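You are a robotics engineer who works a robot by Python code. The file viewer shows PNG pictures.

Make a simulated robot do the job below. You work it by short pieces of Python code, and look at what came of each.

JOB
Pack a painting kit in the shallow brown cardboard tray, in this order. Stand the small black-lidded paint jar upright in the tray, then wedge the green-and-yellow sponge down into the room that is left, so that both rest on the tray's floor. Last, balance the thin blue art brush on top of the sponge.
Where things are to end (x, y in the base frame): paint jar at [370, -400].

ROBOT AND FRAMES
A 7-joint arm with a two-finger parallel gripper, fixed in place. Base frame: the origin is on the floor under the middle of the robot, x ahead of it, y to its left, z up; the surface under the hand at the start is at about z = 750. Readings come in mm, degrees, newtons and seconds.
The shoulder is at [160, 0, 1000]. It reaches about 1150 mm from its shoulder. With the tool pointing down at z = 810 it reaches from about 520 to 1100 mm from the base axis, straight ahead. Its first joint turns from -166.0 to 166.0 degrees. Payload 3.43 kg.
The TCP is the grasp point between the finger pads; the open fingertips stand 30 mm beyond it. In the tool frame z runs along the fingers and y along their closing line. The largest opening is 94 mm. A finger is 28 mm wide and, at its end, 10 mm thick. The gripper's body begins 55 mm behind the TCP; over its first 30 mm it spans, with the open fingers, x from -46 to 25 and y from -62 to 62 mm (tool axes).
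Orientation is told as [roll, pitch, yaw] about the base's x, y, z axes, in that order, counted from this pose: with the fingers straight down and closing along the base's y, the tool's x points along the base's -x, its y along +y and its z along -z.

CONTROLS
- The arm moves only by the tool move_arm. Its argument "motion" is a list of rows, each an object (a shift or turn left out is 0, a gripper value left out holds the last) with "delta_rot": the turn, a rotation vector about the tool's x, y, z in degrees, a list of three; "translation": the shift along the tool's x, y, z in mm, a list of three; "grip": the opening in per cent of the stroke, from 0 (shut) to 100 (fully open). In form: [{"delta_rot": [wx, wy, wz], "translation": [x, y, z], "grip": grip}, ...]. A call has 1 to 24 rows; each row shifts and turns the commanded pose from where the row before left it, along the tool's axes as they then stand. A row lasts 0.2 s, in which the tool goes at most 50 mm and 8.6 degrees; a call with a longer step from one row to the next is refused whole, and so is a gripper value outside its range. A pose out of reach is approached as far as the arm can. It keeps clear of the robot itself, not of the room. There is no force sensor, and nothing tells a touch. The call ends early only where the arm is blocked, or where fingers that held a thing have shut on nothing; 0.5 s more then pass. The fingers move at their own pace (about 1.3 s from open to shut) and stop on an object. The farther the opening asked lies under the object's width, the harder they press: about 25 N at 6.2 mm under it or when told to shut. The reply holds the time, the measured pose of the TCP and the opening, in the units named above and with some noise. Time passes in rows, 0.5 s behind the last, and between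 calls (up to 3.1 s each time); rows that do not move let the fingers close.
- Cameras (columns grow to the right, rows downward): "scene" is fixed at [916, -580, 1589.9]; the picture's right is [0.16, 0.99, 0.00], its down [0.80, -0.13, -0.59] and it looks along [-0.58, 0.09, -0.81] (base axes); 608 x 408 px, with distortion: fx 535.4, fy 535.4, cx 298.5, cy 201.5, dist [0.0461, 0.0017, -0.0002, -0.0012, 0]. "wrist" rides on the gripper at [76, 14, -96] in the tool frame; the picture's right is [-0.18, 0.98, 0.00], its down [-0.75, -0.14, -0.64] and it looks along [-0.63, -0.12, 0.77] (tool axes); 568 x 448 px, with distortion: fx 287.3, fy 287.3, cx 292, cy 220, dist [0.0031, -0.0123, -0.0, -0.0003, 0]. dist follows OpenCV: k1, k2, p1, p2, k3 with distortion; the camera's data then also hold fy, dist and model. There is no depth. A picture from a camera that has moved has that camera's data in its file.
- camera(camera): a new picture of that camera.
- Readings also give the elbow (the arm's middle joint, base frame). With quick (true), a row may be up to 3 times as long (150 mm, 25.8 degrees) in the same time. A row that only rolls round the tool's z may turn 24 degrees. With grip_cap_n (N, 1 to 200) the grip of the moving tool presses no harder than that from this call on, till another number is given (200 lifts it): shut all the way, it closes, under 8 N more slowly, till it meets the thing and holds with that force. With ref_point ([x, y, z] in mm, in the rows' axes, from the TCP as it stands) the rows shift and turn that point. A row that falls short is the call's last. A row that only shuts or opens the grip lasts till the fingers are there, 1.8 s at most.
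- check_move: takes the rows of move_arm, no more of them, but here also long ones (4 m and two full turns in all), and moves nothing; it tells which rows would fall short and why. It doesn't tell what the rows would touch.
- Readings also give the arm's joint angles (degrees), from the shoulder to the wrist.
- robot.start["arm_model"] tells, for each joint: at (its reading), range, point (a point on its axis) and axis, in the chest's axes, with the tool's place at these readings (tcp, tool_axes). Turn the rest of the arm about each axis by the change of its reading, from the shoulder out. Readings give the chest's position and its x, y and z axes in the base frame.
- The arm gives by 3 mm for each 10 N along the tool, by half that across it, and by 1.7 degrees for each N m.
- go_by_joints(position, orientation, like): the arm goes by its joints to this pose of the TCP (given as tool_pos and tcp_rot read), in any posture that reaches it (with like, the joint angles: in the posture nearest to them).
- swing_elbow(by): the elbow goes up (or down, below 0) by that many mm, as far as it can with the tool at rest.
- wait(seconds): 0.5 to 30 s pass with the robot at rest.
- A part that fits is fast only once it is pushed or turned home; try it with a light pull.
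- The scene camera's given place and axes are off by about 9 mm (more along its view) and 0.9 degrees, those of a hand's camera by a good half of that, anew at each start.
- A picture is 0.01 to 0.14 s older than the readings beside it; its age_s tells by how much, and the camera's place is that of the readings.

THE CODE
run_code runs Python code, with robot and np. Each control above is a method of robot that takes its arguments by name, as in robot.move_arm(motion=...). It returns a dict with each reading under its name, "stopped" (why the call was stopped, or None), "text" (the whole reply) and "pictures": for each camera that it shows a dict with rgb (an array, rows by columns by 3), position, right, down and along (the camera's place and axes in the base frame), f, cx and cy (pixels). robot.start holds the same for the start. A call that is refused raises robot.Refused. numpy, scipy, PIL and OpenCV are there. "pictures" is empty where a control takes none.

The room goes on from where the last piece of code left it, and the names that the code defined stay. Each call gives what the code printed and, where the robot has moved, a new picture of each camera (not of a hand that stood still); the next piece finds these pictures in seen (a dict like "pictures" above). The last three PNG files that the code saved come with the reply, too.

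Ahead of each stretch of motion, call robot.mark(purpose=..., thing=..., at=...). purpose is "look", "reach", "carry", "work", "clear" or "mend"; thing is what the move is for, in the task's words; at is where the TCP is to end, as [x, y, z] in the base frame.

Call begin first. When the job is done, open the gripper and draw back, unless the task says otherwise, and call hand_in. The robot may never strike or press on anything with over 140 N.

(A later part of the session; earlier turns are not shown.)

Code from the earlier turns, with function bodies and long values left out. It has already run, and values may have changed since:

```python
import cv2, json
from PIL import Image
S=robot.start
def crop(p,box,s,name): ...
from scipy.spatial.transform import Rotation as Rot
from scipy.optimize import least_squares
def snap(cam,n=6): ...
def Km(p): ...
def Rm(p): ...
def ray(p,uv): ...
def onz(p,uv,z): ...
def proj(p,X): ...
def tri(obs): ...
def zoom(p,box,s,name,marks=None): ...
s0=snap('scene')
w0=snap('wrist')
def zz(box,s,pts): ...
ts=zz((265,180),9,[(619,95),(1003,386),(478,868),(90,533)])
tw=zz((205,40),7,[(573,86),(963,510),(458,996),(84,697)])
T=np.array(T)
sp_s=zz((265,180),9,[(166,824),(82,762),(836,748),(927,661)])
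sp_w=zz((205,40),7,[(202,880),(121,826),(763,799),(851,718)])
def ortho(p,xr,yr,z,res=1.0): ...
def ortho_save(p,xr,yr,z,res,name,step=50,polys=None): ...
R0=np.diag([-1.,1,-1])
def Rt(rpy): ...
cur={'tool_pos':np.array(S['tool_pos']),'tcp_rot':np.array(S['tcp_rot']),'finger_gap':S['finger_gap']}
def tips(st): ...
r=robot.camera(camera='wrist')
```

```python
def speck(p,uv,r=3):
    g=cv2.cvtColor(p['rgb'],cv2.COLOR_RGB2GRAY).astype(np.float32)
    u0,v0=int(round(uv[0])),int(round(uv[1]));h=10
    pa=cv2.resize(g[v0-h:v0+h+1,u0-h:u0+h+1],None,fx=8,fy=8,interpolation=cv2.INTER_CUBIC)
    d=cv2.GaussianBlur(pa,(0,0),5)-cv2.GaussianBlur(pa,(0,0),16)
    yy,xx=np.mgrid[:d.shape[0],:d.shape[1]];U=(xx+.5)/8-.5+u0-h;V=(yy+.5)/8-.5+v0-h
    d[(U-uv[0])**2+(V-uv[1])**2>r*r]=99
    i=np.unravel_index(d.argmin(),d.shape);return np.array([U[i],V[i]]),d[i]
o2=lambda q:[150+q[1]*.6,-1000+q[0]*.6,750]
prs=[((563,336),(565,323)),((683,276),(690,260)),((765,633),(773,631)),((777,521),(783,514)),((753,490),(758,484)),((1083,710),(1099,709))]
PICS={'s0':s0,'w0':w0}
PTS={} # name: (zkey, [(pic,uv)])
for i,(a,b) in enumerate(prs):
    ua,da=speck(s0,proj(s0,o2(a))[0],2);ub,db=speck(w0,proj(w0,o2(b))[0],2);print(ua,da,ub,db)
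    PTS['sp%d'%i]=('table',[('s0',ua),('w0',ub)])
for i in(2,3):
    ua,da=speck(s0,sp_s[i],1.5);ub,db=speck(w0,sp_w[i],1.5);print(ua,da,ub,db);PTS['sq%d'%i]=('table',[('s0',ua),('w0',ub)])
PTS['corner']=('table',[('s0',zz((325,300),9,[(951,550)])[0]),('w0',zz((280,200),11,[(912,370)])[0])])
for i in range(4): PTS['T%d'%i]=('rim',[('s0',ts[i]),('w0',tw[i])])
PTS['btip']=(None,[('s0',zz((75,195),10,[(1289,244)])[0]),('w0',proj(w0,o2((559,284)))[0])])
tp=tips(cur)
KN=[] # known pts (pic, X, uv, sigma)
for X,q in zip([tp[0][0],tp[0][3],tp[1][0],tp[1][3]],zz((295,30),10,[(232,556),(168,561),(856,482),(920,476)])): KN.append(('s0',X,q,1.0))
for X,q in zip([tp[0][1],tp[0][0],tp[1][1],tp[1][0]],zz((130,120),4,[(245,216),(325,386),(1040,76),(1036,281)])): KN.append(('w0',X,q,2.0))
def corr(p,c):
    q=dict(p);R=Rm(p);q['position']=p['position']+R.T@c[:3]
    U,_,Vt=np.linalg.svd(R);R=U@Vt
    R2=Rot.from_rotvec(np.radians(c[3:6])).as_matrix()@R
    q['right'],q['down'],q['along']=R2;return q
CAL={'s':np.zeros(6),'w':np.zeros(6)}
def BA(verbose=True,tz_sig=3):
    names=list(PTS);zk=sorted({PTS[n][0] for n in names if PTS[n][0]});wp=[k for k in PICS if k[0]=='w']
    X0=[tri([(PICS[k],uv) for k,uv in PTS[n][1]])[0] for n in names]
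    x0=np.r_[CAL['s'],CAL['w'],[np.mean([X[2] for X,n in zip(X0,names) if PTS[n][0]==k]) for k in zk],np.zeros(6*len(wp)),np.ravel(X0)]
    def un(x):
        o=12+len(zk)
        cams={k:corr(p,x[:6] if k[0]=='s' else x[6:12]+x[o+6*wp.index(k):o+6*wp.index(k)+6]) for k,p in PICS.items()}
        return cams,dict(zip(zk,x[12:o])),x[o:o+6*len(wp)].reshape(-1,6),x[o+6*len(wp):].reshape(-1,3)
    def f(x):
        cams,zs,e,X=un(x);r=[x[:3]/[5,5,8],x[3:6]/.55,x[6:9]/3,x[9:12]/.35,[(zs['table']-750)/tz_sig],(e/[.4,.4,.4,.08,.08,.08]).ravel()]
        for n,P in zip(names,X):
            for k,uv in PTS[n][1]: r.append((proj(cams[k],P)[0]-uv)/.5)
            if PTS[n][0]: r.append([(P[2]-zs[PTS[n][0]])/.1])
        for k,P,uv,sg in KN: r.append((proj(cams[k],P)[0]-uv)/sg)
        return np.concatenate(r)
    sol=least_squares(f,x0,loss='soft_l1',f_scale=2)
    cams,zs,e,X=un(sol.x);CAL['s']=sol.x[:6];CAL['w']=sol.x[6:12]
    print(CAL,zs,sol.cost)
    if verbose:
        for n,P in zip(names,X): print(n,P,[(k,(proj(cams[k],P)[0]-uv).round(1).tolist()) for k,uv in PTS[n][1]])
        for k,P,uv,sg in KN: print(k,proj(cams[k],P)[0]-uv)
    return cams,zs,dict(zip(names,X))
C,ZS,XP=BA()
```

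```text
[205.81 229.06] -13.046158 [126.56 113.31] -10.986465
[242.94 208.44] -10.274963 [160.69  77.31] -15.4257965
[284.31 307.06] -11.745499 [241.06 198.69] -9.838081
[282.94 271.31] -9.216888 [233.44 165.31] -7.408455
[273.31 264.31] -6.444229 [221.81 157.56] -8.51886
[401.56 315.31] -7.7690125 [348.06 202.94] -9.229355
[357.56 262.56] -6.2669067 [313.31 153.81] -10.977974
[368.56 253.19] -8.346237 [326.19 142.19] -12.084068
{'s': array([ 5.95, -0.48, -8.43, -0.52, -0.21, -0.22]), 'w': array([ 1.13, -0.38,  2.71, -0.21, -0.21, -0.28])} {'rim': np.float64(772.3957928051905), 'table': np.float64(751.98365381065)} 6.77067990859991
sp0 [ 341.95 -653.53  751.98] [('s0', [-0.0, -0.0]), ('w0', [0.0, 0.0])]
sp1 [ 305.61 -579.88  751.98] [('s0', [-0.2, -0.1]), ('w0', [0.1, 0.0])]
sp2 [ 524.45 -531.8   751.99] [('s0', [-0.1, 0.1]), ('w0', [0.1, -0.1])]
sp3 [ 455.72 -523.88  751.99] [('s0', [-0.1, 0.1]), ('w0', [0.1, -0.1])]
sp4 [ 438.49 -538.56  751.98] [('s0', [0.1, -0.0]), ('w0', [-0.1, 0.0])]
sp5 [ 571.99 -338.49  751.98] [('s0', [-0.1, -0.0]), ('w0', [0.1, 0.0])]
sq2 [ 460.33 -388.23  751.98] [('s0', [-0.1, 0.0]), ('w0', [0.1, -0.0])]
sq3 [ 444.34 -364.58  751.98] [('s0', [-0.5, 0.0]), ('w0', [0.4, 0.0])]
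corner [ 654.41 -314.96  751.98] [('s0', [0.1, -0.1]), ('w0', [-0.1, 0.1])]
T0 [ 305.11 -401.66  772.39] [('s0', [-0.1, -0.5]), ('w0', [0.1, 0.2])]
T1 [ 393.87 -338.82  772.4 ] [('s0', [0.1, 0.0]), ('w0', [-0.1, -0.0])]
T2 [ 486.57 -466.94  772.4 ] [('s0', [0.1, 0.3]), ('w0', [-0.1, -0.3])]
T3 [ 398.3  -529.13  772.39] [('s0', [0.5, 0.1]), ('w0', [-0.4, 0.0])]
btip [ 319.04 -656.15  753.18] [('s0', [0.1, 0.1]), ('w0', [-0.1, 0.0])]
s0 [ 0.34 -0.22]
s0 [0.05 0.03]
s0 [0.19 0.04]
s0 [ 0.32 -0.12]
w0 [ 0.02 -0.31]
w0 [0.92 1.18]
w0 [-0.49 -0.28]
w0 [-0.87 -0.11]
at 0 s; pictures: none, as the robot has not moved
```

```python
s,w=C['s0'],C['w0'];ZT=ZS['table']
def circfit(P):
    P=np.array(P)[:,:2];A=np.c_[2*P,np.ones(len(P))];c=np.linalg.lstsq(A,(P**2).sum(1),rcond=None)[0];return c[:2],np.sqrt(c[2]+c[0]**2+c[1]**2)
lid=zz((120,300),11,[(420,161),(330,183),(255,245),(210,350),(235,440),(290,482),(360,491),(450,465),(520,410),(565,330),(562,240),(505,181)])
for z in (800,810,820,830): print(z,circfit([onz(s,q,z) for q in lid]))
bot=zz((120,300),11,[(290,615),(350,665),(430,686),(520,670),(600,620),(660,545),(680,460)])
print(circfit([onz(s,q,ZT+2) for q in bot]))
# sponge top corners (line crossings)
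def cross(a,b,c,d):
    l=np.cross([*a,1],[*b,1]);m=np.cross([*c,1],[*d,1]);x=np.cross(l.astype(float),m);return x[:2]/x[2]
Es=[((200,313),(570,175)),((650,205),(765,430)),((735,503),(360,645)),((270,620),(170,385))]
Ew=[((190,358),(600,232)),((672,255),(735,430)),((700,503),(330,603)),((235,575),(158,415))]
for i in range(4):
    a=zz((325,300),9,[cross(*Es[i],*Es[(i+1)%4])])[0];b=zz((280,200),11,[cross(*Ew[i],*Ew[(i+1)%4])])[0]
    print(tri([(s,a),(w,b)]))
print('bottom',[onz(s,q,ZT) for q in zz((325,300),9,[(320,707),(735,562)])],[onz(w,q,ZT) for q in zz((280,200),11,[(180,262),(600,140)])])
print('brush',[onz(s,q,ZT+3.5) for q in zz((75,195),10,[(97,223),(248,223),(412,226),(560,228),(800,234),(1289,244)])])
gs=[proj(s0,o2(q))[0] for q in[(286,308),(214,380),(285,452),(357,380),(236,329),(336,431)]]
gw=[proj(w0,o2(q))[0] for q in[(135,470),(52,555),(135,639),(219,555)]]
for z in(830,840,850): print(z,circfit([onz(s,q,z) for q in gs]),circfit([onz(w,q,z) for q in gw]))
```

```text
800 (array([ 549.11, -738.94]), np.float64(24.82231875136877))
810 (array([ 553.78, -736.88]), np.float64(24.510874800280295))
820 (array([ 558.46, -734.82]), np.float64(24.199430849158574))
830 (array([ 563.13, -732.76]), np.float64(23.887986898065666))
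(array([ 554.74, -736.73]), np.float64(30.48091432368289))
(array([ 584.03, -359.45,  780.12]), [array([-0.12,  0.01]), array([0.11, 0.01])])
(array([ 648.26, -347.92,  782.72]), [array([ 0.05, -0.01]), array([-0.04, -0.  ])])
(array([ 665.91, -440.68,  782.39]), [array([0.07, 0.  ]), array([-0.05, -0.  ])])
(array([ 602.76, -451.38,  779.99]), [array([0.18, 0.01]), array([-0.15, -0.01])])
bottom [array([ 663.29, -432.35,  751.98]), array([ 650.39, -353.61,  751.98])] [array([ 602.63, -443.29,  751.98]), array([ 589.12, -366.38,  751.98])]
brush [array([ 278.1 , -877.36,  755.48]), array([ 282.82, -849.55,  755.48]), array([ 288.67, -819.22,  755.48]), array([ 293.79, -791.8 ,  755.48]), array([ 302.75, -747.22,  755.48]), array([ 320.51, -656.11,  755.48])]
830 (array([ 419.65, -798.8 ]), np.float64(39.567411233563504)) (array([ 434.8 , -811.12]), np.float64(40.333303352795525))
840 (array([ 426.19, -795.88]), np.float64(39.05154395090506)) (array([ 429.31, -799.11]), np.float64(39.19949410882898))
850 (array([ 432.74, -792.96]), np.float64(38.53567666823246)) (array([ 423.82, -787.11]), np.float64(38.065684864862064))
at 0 s; pictures: none, as the robot has not moved
```

```python
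CMD={'p':np.array([315.2,-398.3,1093.8]),'R':Rt([0,0,0]),'g':100.}
def plan(wps,yaw=None,grip=None,vmax=42,acc=14,rad=45,turn=(0,1),gspan=(0,1),vend=5,rpy=None):
    P=[CMD['p']]+[np.array(q,float) for q in wps];pts=[P[0]]
    for i in range(1,len(P)-1):
        a,b=P[i-1]-P[i],P[i+1]-P[i];la,lb=np.linalg.norm(a),np.linalg.norm(b)
        A=P[i]+a/la*min(rad,la*.5);B=P[i]+b/lb*min(rad,lb*.5)
        for t in np.linspace(0,1,15): pts.append((1-t)**2*A+2*t*(1-t)*P[i]+t*t*B)
    pts.append(P[-1]);pts=np.array(pts);sl=np.r_[0,np.cumsum(np.linalg.norm(np.diff(pts,axis=0),axis=1))];L=sl[-1]
    R1=CMD['R'] if yaw is None and rpy is None else Rt(rpy if rpy is not None else [0,0,yaw])
    rv=Rot.from_matrix(CMD['R'].T@R1).as_rotvec();ang=np.degrees(np.linalg.norm(rv))
    ss=np.linspace(0,L,400);v=np.minimum(vmax,np.minimum(np.sqrt(25+2*acc*ss),np.sqrt(vend**2+2*acc*.6*(L-ss))))
    if ang>.5:
        m=(ss>=turn[0]*L)&(ss<=turn[1]*L);v[m]=np.minimum(v[m],8.0/ang*L*(turn[1]-turn[0]))
    tt=np.r_[0,np.cumsum(np.diff(ss)/((v[1:]+v[:-1])/2))];n=max(1,int(np.ceil(tt[-1])))
    sk=np.interp(np.linspace(0,tt[-1],n+1)[1:],tt,ss)
    rows=[];p,R=CMD['p'],CMD['R'];g1=CMD['g'] if grip is None else grip
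    for x in sk:
        q=np.array([np.interp(x,sl,pts[:,k]) for k in range(3)])
        Rn=CMD['R']@Rot.from_rotvec(rv*np.clip((x/L-turn[0])/(turn[1]-turn[0]),0,1)).as_matrix()
        row={'translation':(R.T@(q-p)).tolist(),'delta_rot':np.degrees(Rot.from_matrix(R.T@Rn).as_rotvec()).tolist()}
        if grip is not None: row['grip']=float(CMD['g']+(g1-CMD['g'])*np.clip((x/L-gspan[0])/(gspan[1]-gspan[0]),0,1))
        rows.append(row);p,R=q,Rn
    return rows,{'p':p,'R':R,'g':g1}
def run(rows,end,**kw):
    global cur
    for i in range(0,len(rows),24):
        r=robot.move_arm(motion=rows[i:i+24],**kw);cur=r
        if r['stopped']: print('STOPPED',r['stopped']);break
    CMD.update(end);print(r['text']);print('cmd',CMD['p'],'err',np.array(r['tool_pos'])-CMD['p']);return r
def go(*a,cap=None,**k):
    rows,end=plan(*a,**k);print(len(rows),'rows');return run(rows,end,**({'grip_cap_n':cap} if cap else {}))
def grip(g,cap=None,extra=0): return run([{'grip':float(g)}]+[{'translation':[0,0,0]}]*extra,{'g':g},**({'grip_cap_n':cap} if cap else {}))
def chk(poses):
    p,R=CMD['p'],CMD['R'];rows=[]
    for q,y in poses:
        q=np.array(q,float);Rn=Rt([0,0,y]);rows.append({'translation':(R.T@(q-p)).tolist(),'delta_rot':np.degrees(Rot.from_matrix(R.T@Rn).as_rotvec()).tolist()});p,R=q,Rn
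    print(robot.check_move(motion=rows)['text'])
chk([((555,-737,890),-55),((555,-737,805),-55),((555,-737,880),-55),((370,-400,880),-55),((370,-400,808),-55),((370,-400,880),-55),((625,-400,860),-79),((625,-400,800),-79),((418,-464,870),-144),((418,-464,803),-144),((296,-778,850),-101),((296,-778,783),-101),((418,-464,820),-144)])
```

```text
every row is in reach
at 0 s; pictures: scene, wrist
```

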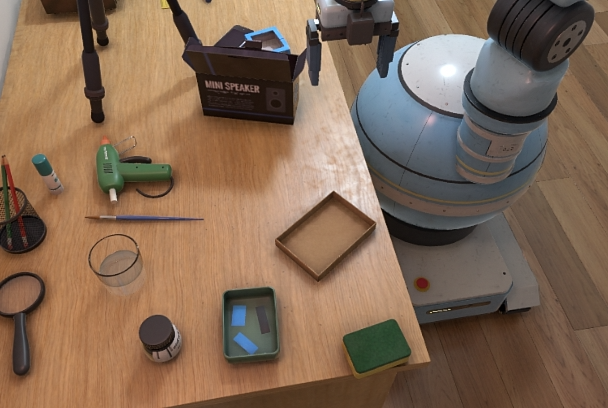

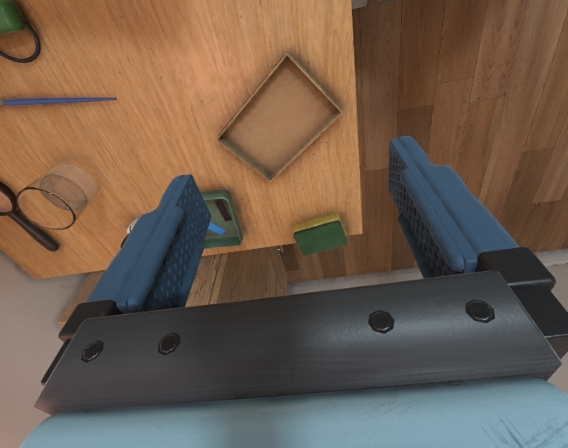

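```python
robot.mark(purpose='reach',thing='paint jar',at=[555,-737,806])
go([(555,-737,935),(555,-737,880)],yaw=-55,turn=(0,.85))
s1=snap('scene');w1=snap('wrist');st1=cur
def circ(c,r,z): return np.array([[c[0]+r*np.cos(t),c[1]+r*np.sin(t),z] for t in np.linspace(0,2*np.pi,48)])
w=corr(w1,CAL['w']);s=corr(s1,CAL['s'])
zoom(w,(200,20,400,200),6,'a.png',[proj(w,circ((555,-737),24.5,812)),proj(w,circ((555,-737),30,753))])
zoom(s,(60,230,240,380),6,'b.png',[proj(s,t) for t in tips(cur)])
```

```text
15 rows
time: 4.1
tool_pos: [555.3, -738.0, 880.2]
tcp_rot: [0.0, -0.1, -54.9]
finger_gap: 94.2
joint angles: [57.7, 54.0, -8.1, 64.6, 7.5, 61.7, -11.2]
elbow: [383.3, -365.5, 1256.9]
joints allow a turn about the tool's z of: [210.0, -190.0]
chest position: [161.2, -0.0, 998.3]
chest axes: [[1.0, -0.0004, -0.0006], [0.0004, 1.0, 0.0001], [0.0006, -0.0001, 1.0]]
cmd [ 555. -737.  880.] err [ 0.3 -1.   0.2]
at 4 s; pictures: scene, wrist, a.png, b.png
```

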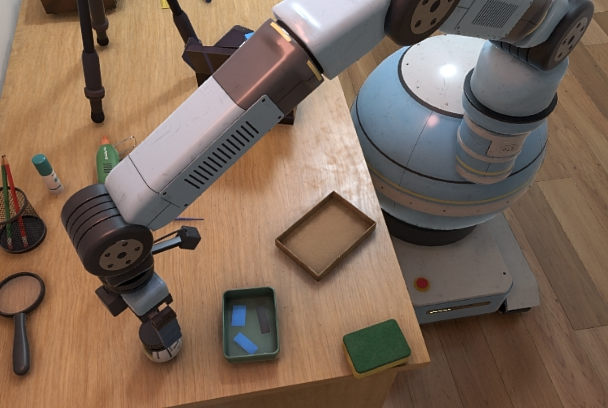

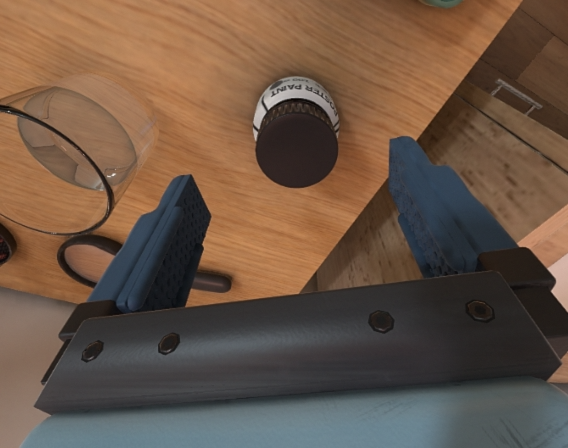

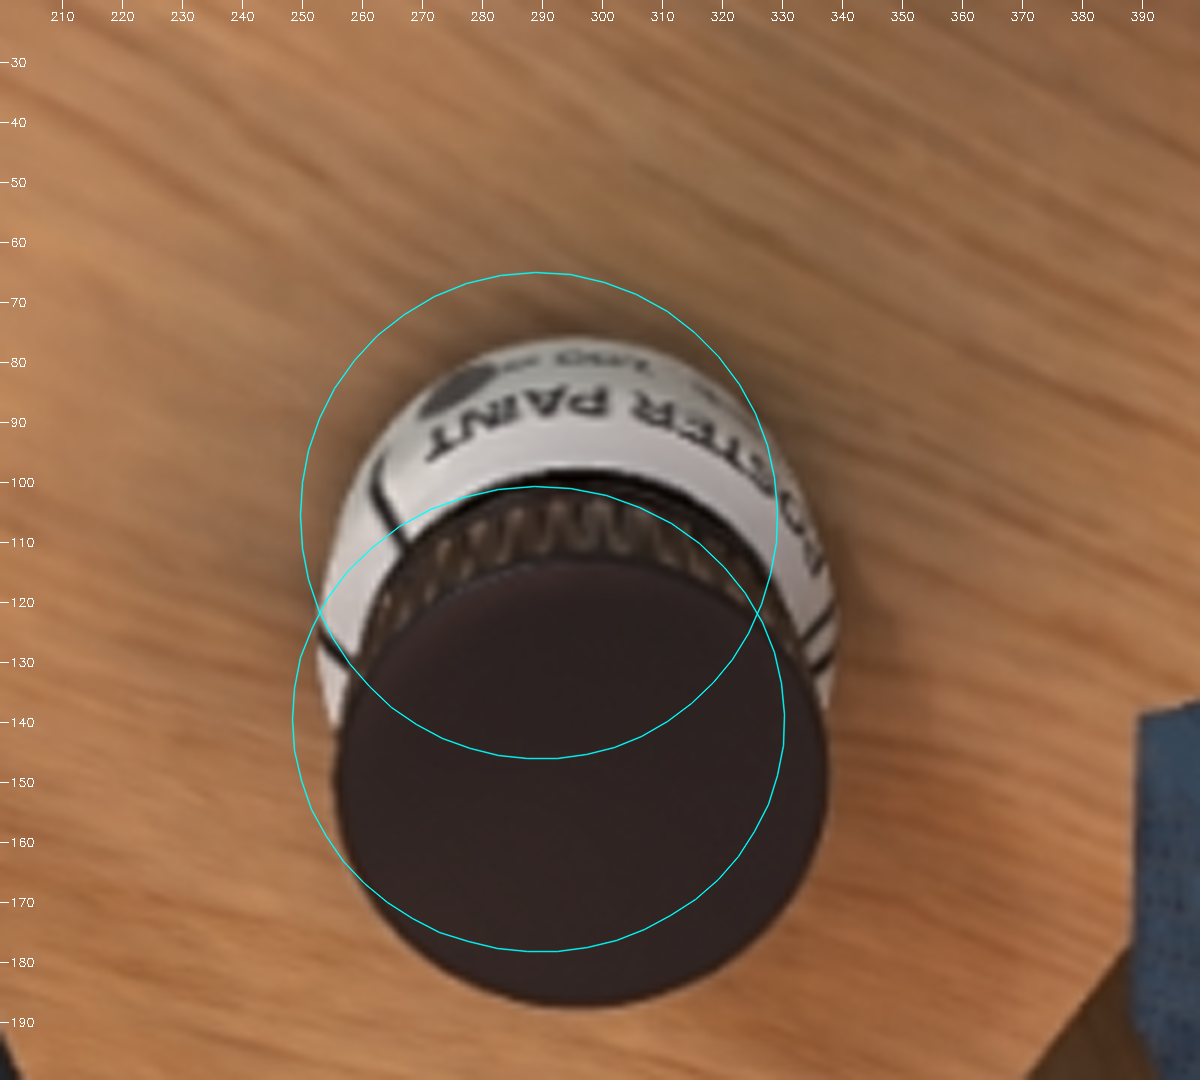

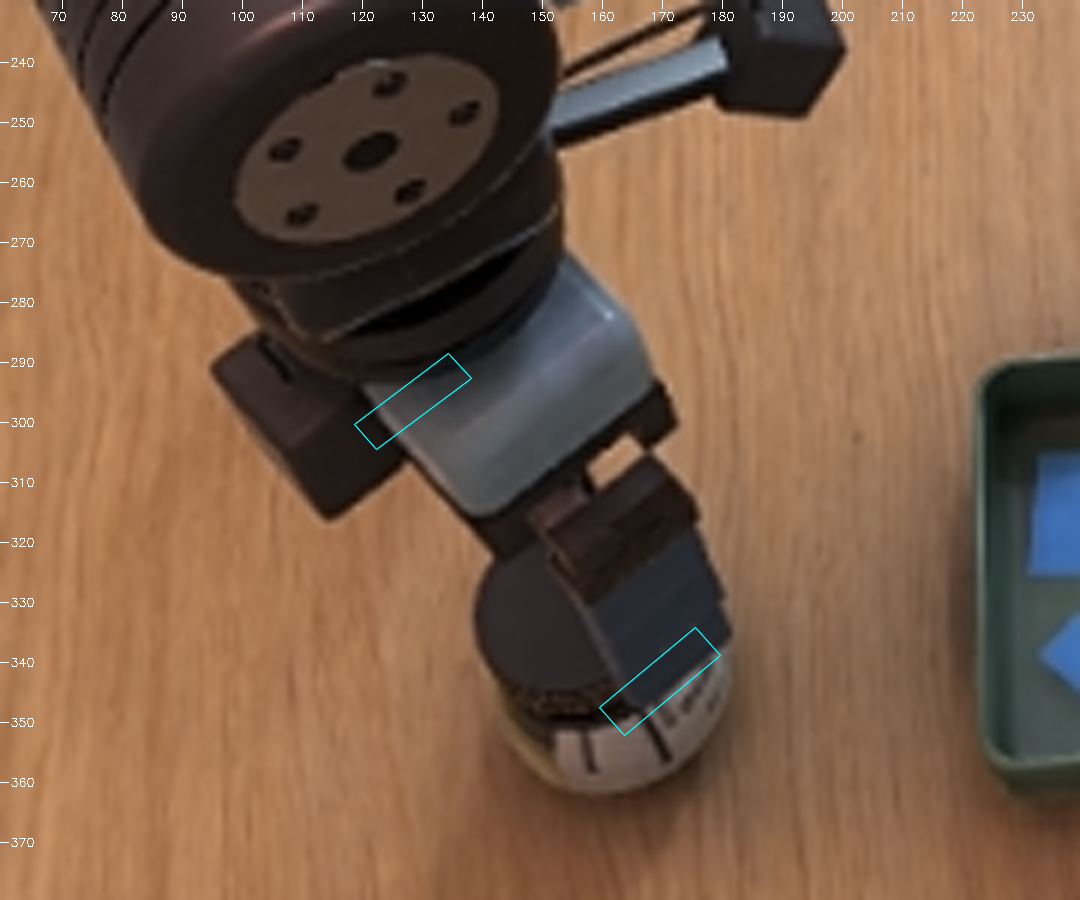

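```python
lidw=zz((200,20),6,[(580,561),(450,600),(365,680),(333,790),(375,905),(470,985),(580,1008),(690,982),(785,900),(830,780),(795,665),(700,588)])
print(Rt(cur['tcp_rot']).T@(w1['position']-cur['tool_pos']))
for z in (805,810,815,820,825): print(z,circfit([onz(s,q,z) for q in lid]),circfit([onz(w,q,z) for q in lidw]))
botw=zz((200,20),6,[(400,420),(480,357),(580,335),(680,358),(755,425)])
for z in(752,755,758):print(z,circfit([onz(w,q,z) for q in botw]),circfit([onz(s,q,z) for q in bot]))
ortho_save(C['s0'],(380,680),(-1020,-600),ZT,.4,'a.png')
ortho_save(w,(380,680),(-1020,-600),ZT,.4,'b.png')
zoom(w,(0,0,568,320),2.5,'c.png')
```

```text
[ 75.84  13.94 -96.03]
805 (array([ 551.45, -737.91]), np.float64(24.666596775831852)) (array([ 563.45, -744.7 ]), np.float64(25.99764090118928))
810 (array([ 553.78, -736.88]), np.float64(24.510874800280295)) (array([ 562.3 , -742.44]), np.float64(25.22747076316335))
815 (array([ 556.12, -735.85]), np.float64(24.35515282472337)) (array([ 561.15, -740.19]), np.float64(24.457300625104093))
820 (array([ 558.46, -734.82]), np.float64(24.199430849158574)) (array([ 560.  , -737.94]), np.float64(23.687130487067236))
825 (array([ 560.79, -733.79]), np.float64(24.04370887363659)) (array([ 558.85, -735.69]), np.float64(22.91696034900932))
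752 (array([ 561.46, -740.04]), np.float64(28.635694935434216)) (array([ 553.88, -737.11]), np.float64(30.552636585058217))
755 (array([ 560.96, -739.07]), np.float64(28.24833970149967)) (array([ 555.18, -736.54]), np.float64(30.444166658050555))
758 (array([ 560.46, -738.11]), np.float64(27.860984467564915)) (array([ 556.49, -735.96]), np.float64(30.33569673098826))
at 4 s; pictures: a.png, b.png, c.png
```

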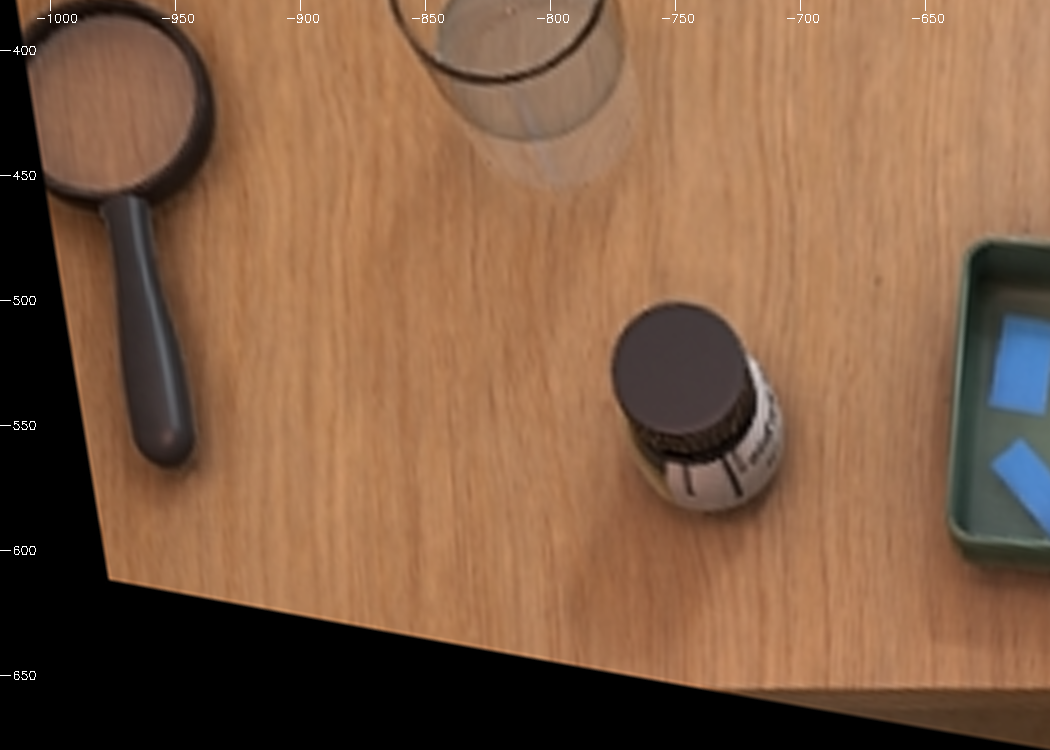

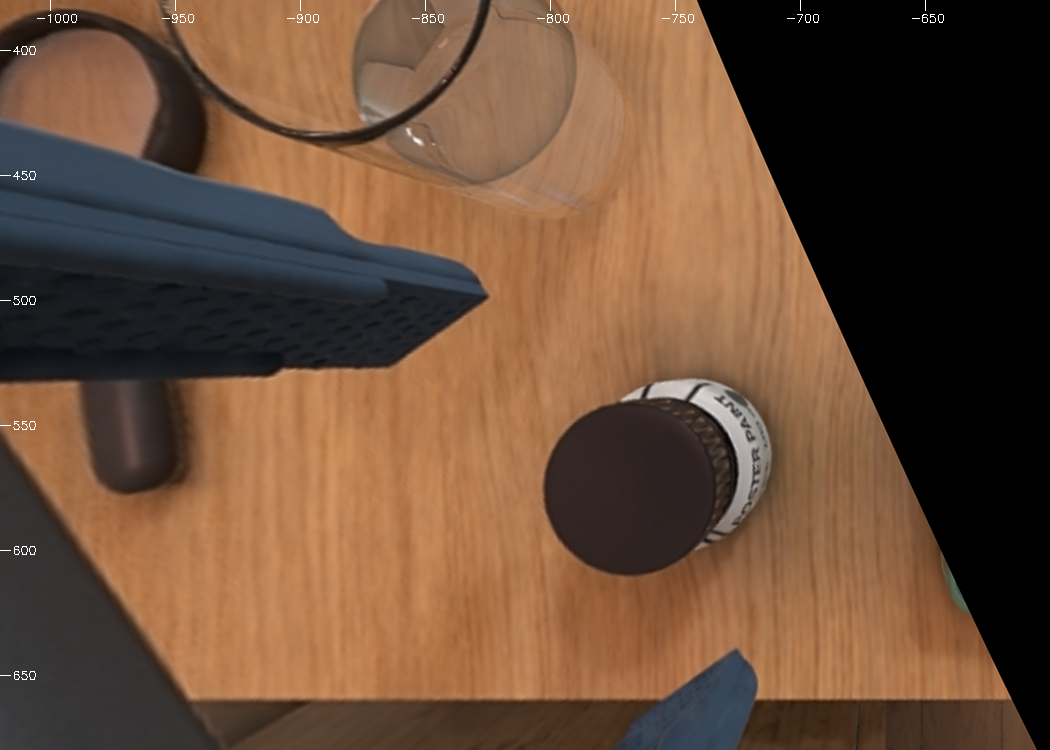

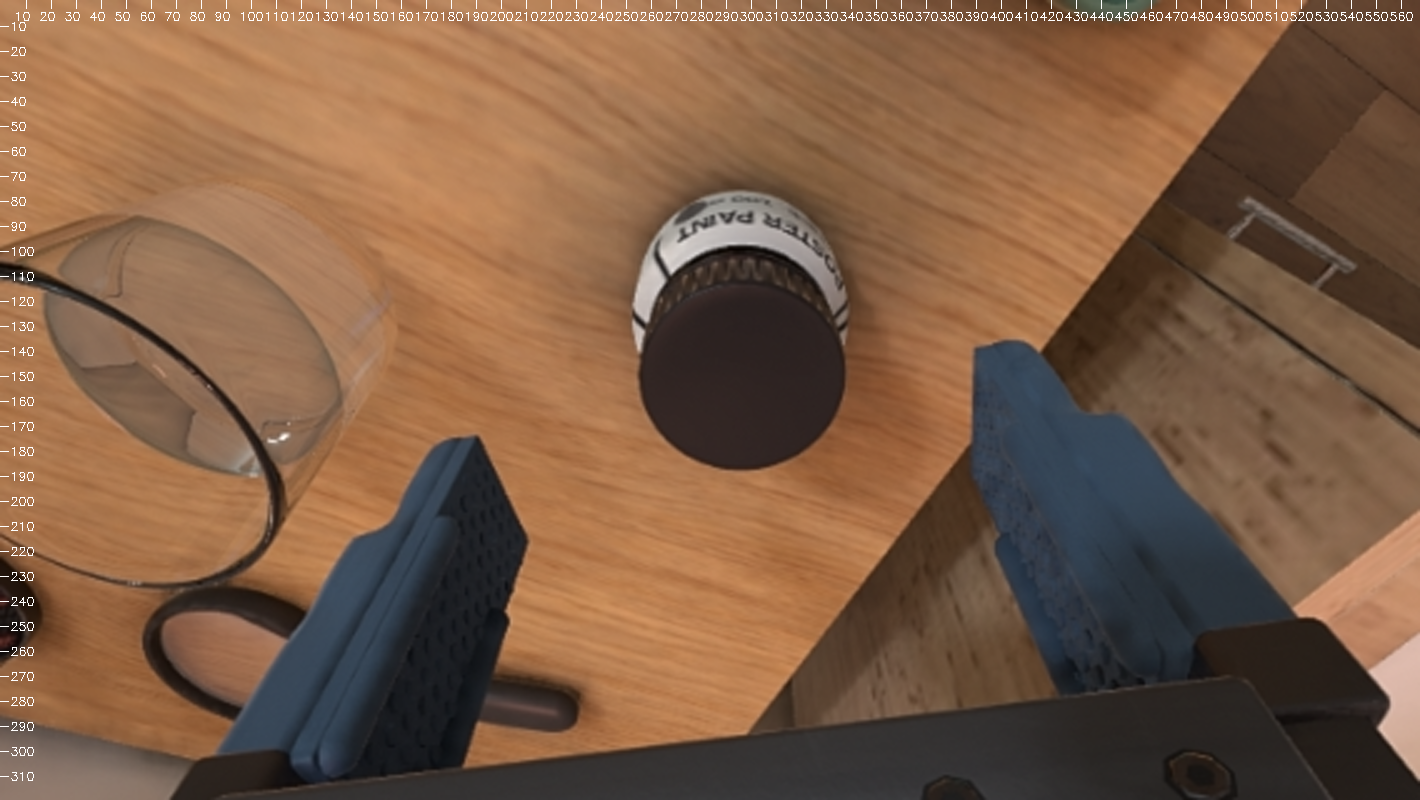

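```python
def edge_pts(p,a,b,n=12,h=4):
    # subpixel strongest colour edge across the image segment a-b
    im=cv2.GaussianBlur(p['rgb'].astype(np.float32),(0,0),.5);a=np.array(a,float);b=np.array(b,float);d=(b-a)/np.linalg.norm(b-a);nn=np.array([-d[1],d[0]]);out=[]
    for t in np.linspace(0,1,n):
        c=a+(b-a)*t;o=np.arange(-h,h+.01,.1);al=np.arange(-2,2.1,.5)
        G=c+o[:,None,None]*nn+al[None,:,None]*d
        pr=cv2.remap(im,G[...,0].astype(np.float32),G[...,1].astype(np.float32),cv2.INTER_CUBIC).mean(1)
        g=np.linalg.norm(pr[10:]-pr[:-10],axis=1);out.append(c+o[g.argmax()+5]*nn)
    return np.array(out)
def line_obs(key,A,B,n=10,h=4):
    p=corr(PICS[key],CAL[key[0]]);a,b=proj(p,[A,B]);return (key,edge_pts(p,a,b,n,h))
PICS['w1']=w1;PICS['s1']=s1
CUR={} # name: [kind, zkey, params, obs]
CUR['ex']=['line','table',[0.,656.],[line_obs('s0',(654.5,-690,ZT),(654.5,-460,ZT)),line_obs('w0',(654.5,-630,ZT),(654.5,-500,ZT)),('w1',np.r_[edge_pts(w1,(513,13),(420,132),6),edge_pts(w1,(384,182),(304,287),6)])]]
CUR['ey']=['line','table',[90.,-316.],[('s0',edge_pts(s0,(340,80),(426,350),12)),('w0',edge_pts(w0,(352,20),(361,225),12))]]
CUR['lid']=['circ','lidz',[560,-738,24.3],[('s0',np.array(lid)),('w1',np.array(lidw))]]
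gw1=zz((0,0),2.5,[(10,270),(100,305),(200,375),(262,455),(275,510),(240,565),(140,584),(50,565)])
CUR['glass']=['circ','glassz',[428,-797,39.],[('s0',np.array(gs)),('w0',np.array(gw)),('w1',np.array(gw1))]]
Z0={'table':751.,'rim':772.,'lidz':817.,'glassz':842.}
def nrm(p,uv): 
    n=cv2.undistortPoints(np.array(uv,float).reshape(-1,1,2),Km(p),np.array(p['dist'],float))[:,0];return np.c_[n,np.ones(len(n))]
def BA2(verbose=False,tz_sig=2):
    names=list(PTS);cn=list(CUR);zk=list(Z0);wp=[k for k in PICS if k[0]=='w']
    X0=[tri([(corr(PICS[k],CAL[k[0]]),uv) for k,uv in PTS[n][1]])[0] for n in names]
    NP={n:[(k,nrm(PICS[k],uv)[0]) for k,uv in PTS[n][1]] for n in names}
    NC={n:[(k,nrm(PICS[k],uv)) for k,uv in CUR[n][3]] for n in cn}
    NK=[(k,P,nrm(PICS[k],uv)[0],sg) for k,P,uv,sg in KN]
    parts=[CAL['s'],CAL['w'],[Z0[k] for k in zk],np.zeros(6*len(wp)),np.ravel(X0)]+[CUR[n][2] for n in cn]
    idx=np.cumsum([len(q) for q in parts])[:-1]
    def un(x):
        a=np.split(x,idx);e=a[3].reshape(-1,6)
        cams={k:corr(p,a[0] if k[0]=='s' else a[1]+e[wp.index(k)]) for k,p in PICS.items()}
        return cams,dict(zip(zk,a[2])),e,a[4].reshape(-1,3),a[5:]
    def f(x,log=False):
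        cams,zs,e,X,cp=un(x);RR={k:Rm(c) for k,c in cams.items()}
        r=[x[:3]/[5,5,8],x[3:6]/.55,x[6:9]/3,x[9:12]/.35,[(zs['table']-750)/tz_sig],(e/[.7,.7,.7,.1,.1,.1]).ravel()]
        def pe(k,P,n): c=RR[k]@(P-cams[k]['position']);return (c[:2]/c[2]-n[:2])*cams[k]['f']
        for n,P in zip(names,X):
            for k,uv in NP[n]:
                r.append(pe(k,P,uv)/.5)
                if log and abs(r[-1]).max()>1.2: print(n,k,r[-1]*.5)
            if PTS[n][0]: r.append([(P[2]-zs[PTS[n][0]])/.1])
        for k,P,uv,sg in NK:
            r.append(pe(k,P,uv)/sg)
            if log: print('kn',k,r[-1]*sg)
        for n,q in zip(cn,cp):
            for k,N in NC[n]:
                d=N@RR[k];o=cams[k]['position'];t=(zs[CUR[n][1]]-o[2])/d[:,2];P=(o+d*t[:,None])[:,:2]
                er=P@[np.cos(np.radians(q[0])),np.sin(np.radians(q[0]))]-q[1] if CUR[n][0]=='line' else np.linalg.norm(P-q[:2],axis=1)-q[2]
                r.append(er/(t/cams[k]['f'])/.8)
                if log: print(n,k,(r[-1]*.8).round(1))
        return np.concatenate(r)
    sol=least_squares(f,np.concatenate(parts),loss='soft_l1',f_scale=1.5,x_scale='jac')
    cams,zs,e,X,cp=un(sol.x);CAL['s']=sol.x[:6];CAL['w']=sol.x[6:12];Z0.update(zs)
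    for n,q in zip(cn,cp): CUR[n][2]=q;print(n,q)
    print(CAL,{k:round(float(v),1) for k,v in zs.items()},sol.cost);print(e)
    if verbose: f(sol.x,True)
    return cams,zs,dict(zip(names,X))
C,ZS,XP=BA2(True)
print({k:v for k,v in XP.items() if k[0] in 'Tb'})
```

```text
ex [  0.15 658.19]
ey [  90.24 -317.54]
lid [ 560.48 -739.26   24.42]
glass [ 430.76 -799.3    39.51]
{'s': array([  5.13,   0.38, -17.53,  -0.43,  -0.2 ,  -0.2 ]), 'w': array([ 0.99, -1.4 ,  1.98,  0.05, -0.2 , -0.21])} {'table': 750.4, 'rim': 770.8, 'lidz': 815.4, 'glassz': 842.3} 17.217107594539144
[[ 0.13  0.35  0.11  0.02 -0.    0.03]
 [-0.08 -0.44 -0.01 -0.02 -0.01 -0.04]]
sq3 s0 [-0.64 -0.06]
kn s0 [ 0.76 -0.31]
kn s0 [ 0.54 -0.06]
kn s0 [-0.07  0.02]
kn s0 [-0.   -0.12]
kn w0 [ 0.66 -0.46]
kn w0 [1.4  0.74]
kn w0 [-0.54  0.17]
kn w0 [-1.05 -0.02]
ex s0 [-0.2 -0.1 -0.2 -0.   0.   0.1  0.1  0.   0.1 -0. ]
ex w0 [ 0.  -0.1 -0.1  0.   0.1  0.3  0.1 -0.  -0.  -0. ]
ex w1 [-0.  -0.1 -0.1  0.1 -0.1  0.1 -0.  -0.   0.1 -0.   0.1  0. ]
ey s0 [-0.1 -0.2 -0.1 -0.2 -0.1 -0.   0.1 -0.  -0.1 -0.2  0.2 -0. ]
ey w0 [ 0.2  0.1  0.1  0.2 -0.  -0.  -0.1  0.2  0.1 -0.2 -0.  -0.2]
lid s0 [-0.  -0.2 -0.3  0.1  0.4  0.4 -0.  -0.4 -0.3  0.2  0.7  0.3]
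lid w1 [-0.3 -0.6  0.1  0.7 -0.1  0.  -0.  -0.3 -0.6  0.6  0.6 -0.3]
glass s0 [ 0.1 -0.3 -0.  -0.2 -0.3 -0.1]
glass w0 [ 0.3 -0.4 -0.1 -0.4]
glass w1 [ 0.3 -0.6 -0.2  0.9  1.  -1.  -0.9  1.9]
{'T0': array([ 306.56, -402.45,  770.77]), 'T1': array([ 395.9 , -339.05,  770.77]), 'T2': array([ 489.61, -468.08,  770.78]), 'T3': array([ 400.63, -530.79,  770.77]), 'btip': array([ 321.06, -658.81,  751.58])}
at 4 s; pictures: none, as the robot has not moved
```

```python
ZT=750.4
robot.mark(purpose='reach',thing='paint jar',at=[560.3,-738.7,802])
go([(560.3,-738.7,850),(560.3,-738.7,802)],grip=82,vmax=28)
grip(0,cap=22)
w2=snap('wrist',3);st2=cur
```

```text
5 rows
time: 5.6
tool_pos: [559.2, -738.0, 801.0]
tcp_rot: [-0.1, 0.1, -54.9]
finger_gap: 78.8
joint angles: [58.3, 59.2, -6.6, 64.8, 6.7, 56.4, -10.5]
elbow: [393.0, -384.0, 1217.0]
joints allow a turn about the tool's z of: [210.0, -190.0]
chest position: [161.2, -0.1, 998.3]
chest axes: [[1.0, -0.0003, -0.0006], [0.0003, 1.0, 0.0001], [0.0006, -0.0001, 1.0]]
cmd [ 560.3 -738.7  802. ] err [-1.1  0.7 -1. ]
time: 6.5
tool_pos: [559.5, -738.1, 801.2]
tcp_rot: [-0.1, 0.1, -54.9]
finger_gap: 59.3
joint angles: [58.2, 59.2, -6.6, 64.7, 6.7, 56.5, -10.4]
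elbow: [395.1, -386.9, 1216.5]
joints allow a turn about the tool's z of: [210.0, -190.0]
chest position: [161.1, -0.0, 998.3]
chest axes: [[1.0, -0.0003, -0.0005], [0.0003, 1.0, 0.0001], [0.0005, -0.0001, 1.0]]
cmd [ 560.3 -738.7  802. ] err [-0.8  0.6 -0.8]
at 7 s; pictures: scene, wrist
```

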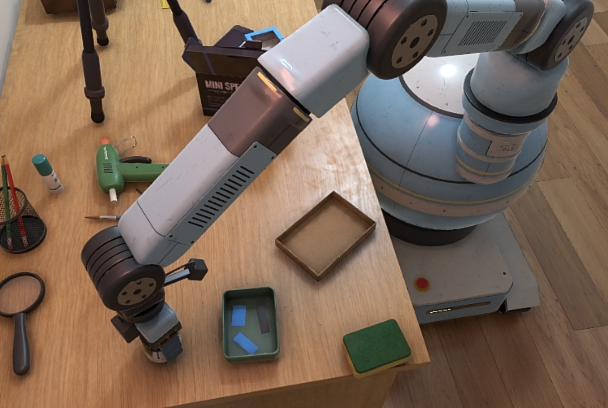

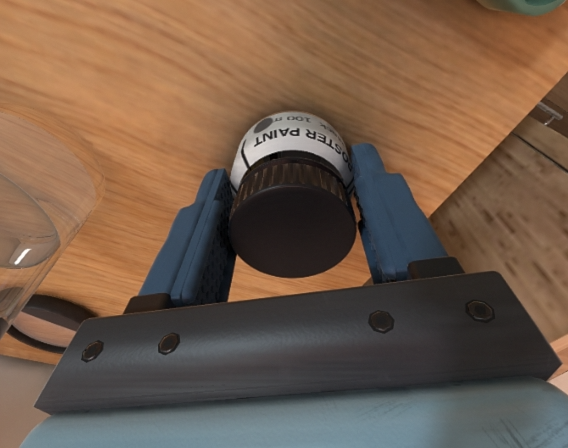

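```python
robot.mark(purpose='carry',thing='paint jar',at=[372,-400,804])
go([(560.3,-738.7,885),(372.5,-400,885),(372.5,-400,838)],rad=50)
s3=snap('scene');w3=snap('wrist');st3=cur
w=corr(w3,CAL['w']);s=corr(s3,CAL['s'])
TT=np.array([XP['T%d'%i] for i in range(4)])
dz=cur['tool_pos'][2]-801.2;jc=np.array(cur['tool_pos'][:2])+[1,-1.2]
zoom(w,(120,0,470,300),4,'a.png',[proj(w,TT),proj(w,circ(jc,24.4,815.4+dz)),proj(w,circ(jc,30,ZT+dz))])
zoom(w,(120,0,470,300),4,'b.png')
zoom(s,(265,140,400,290),7,'c.png',[proj(s,t) for t in tips(cur)])
```

```text
15 rows
time: 9.9
tool_pos: [372.3, -401.8, 837.4]
tcp_rot: [-0.1, 0.1, -54.9]
finger_gap: 59.2
joint angles: [55.7, 24.5, -7.3, 133.1, 7.5, 22.9, -14.3]
elbow: [293.3, -205.2, 1436.0]
joints allow a turn about the tool's z of: [240.0, -230.0]
chest position: [161.1, -0.0, 998.4]
chest axes: [[1.0, -0.0001, -0.0005], [0.0001, 1.0, 0.0], [0.0005, 0.0, 1.0]]
cmd [ 372.5 -400.   838. ] err [-0.2 -1.8 -0.6]
at 10 s; pictures: scene, wrist, a.png, b.png, c.png
```

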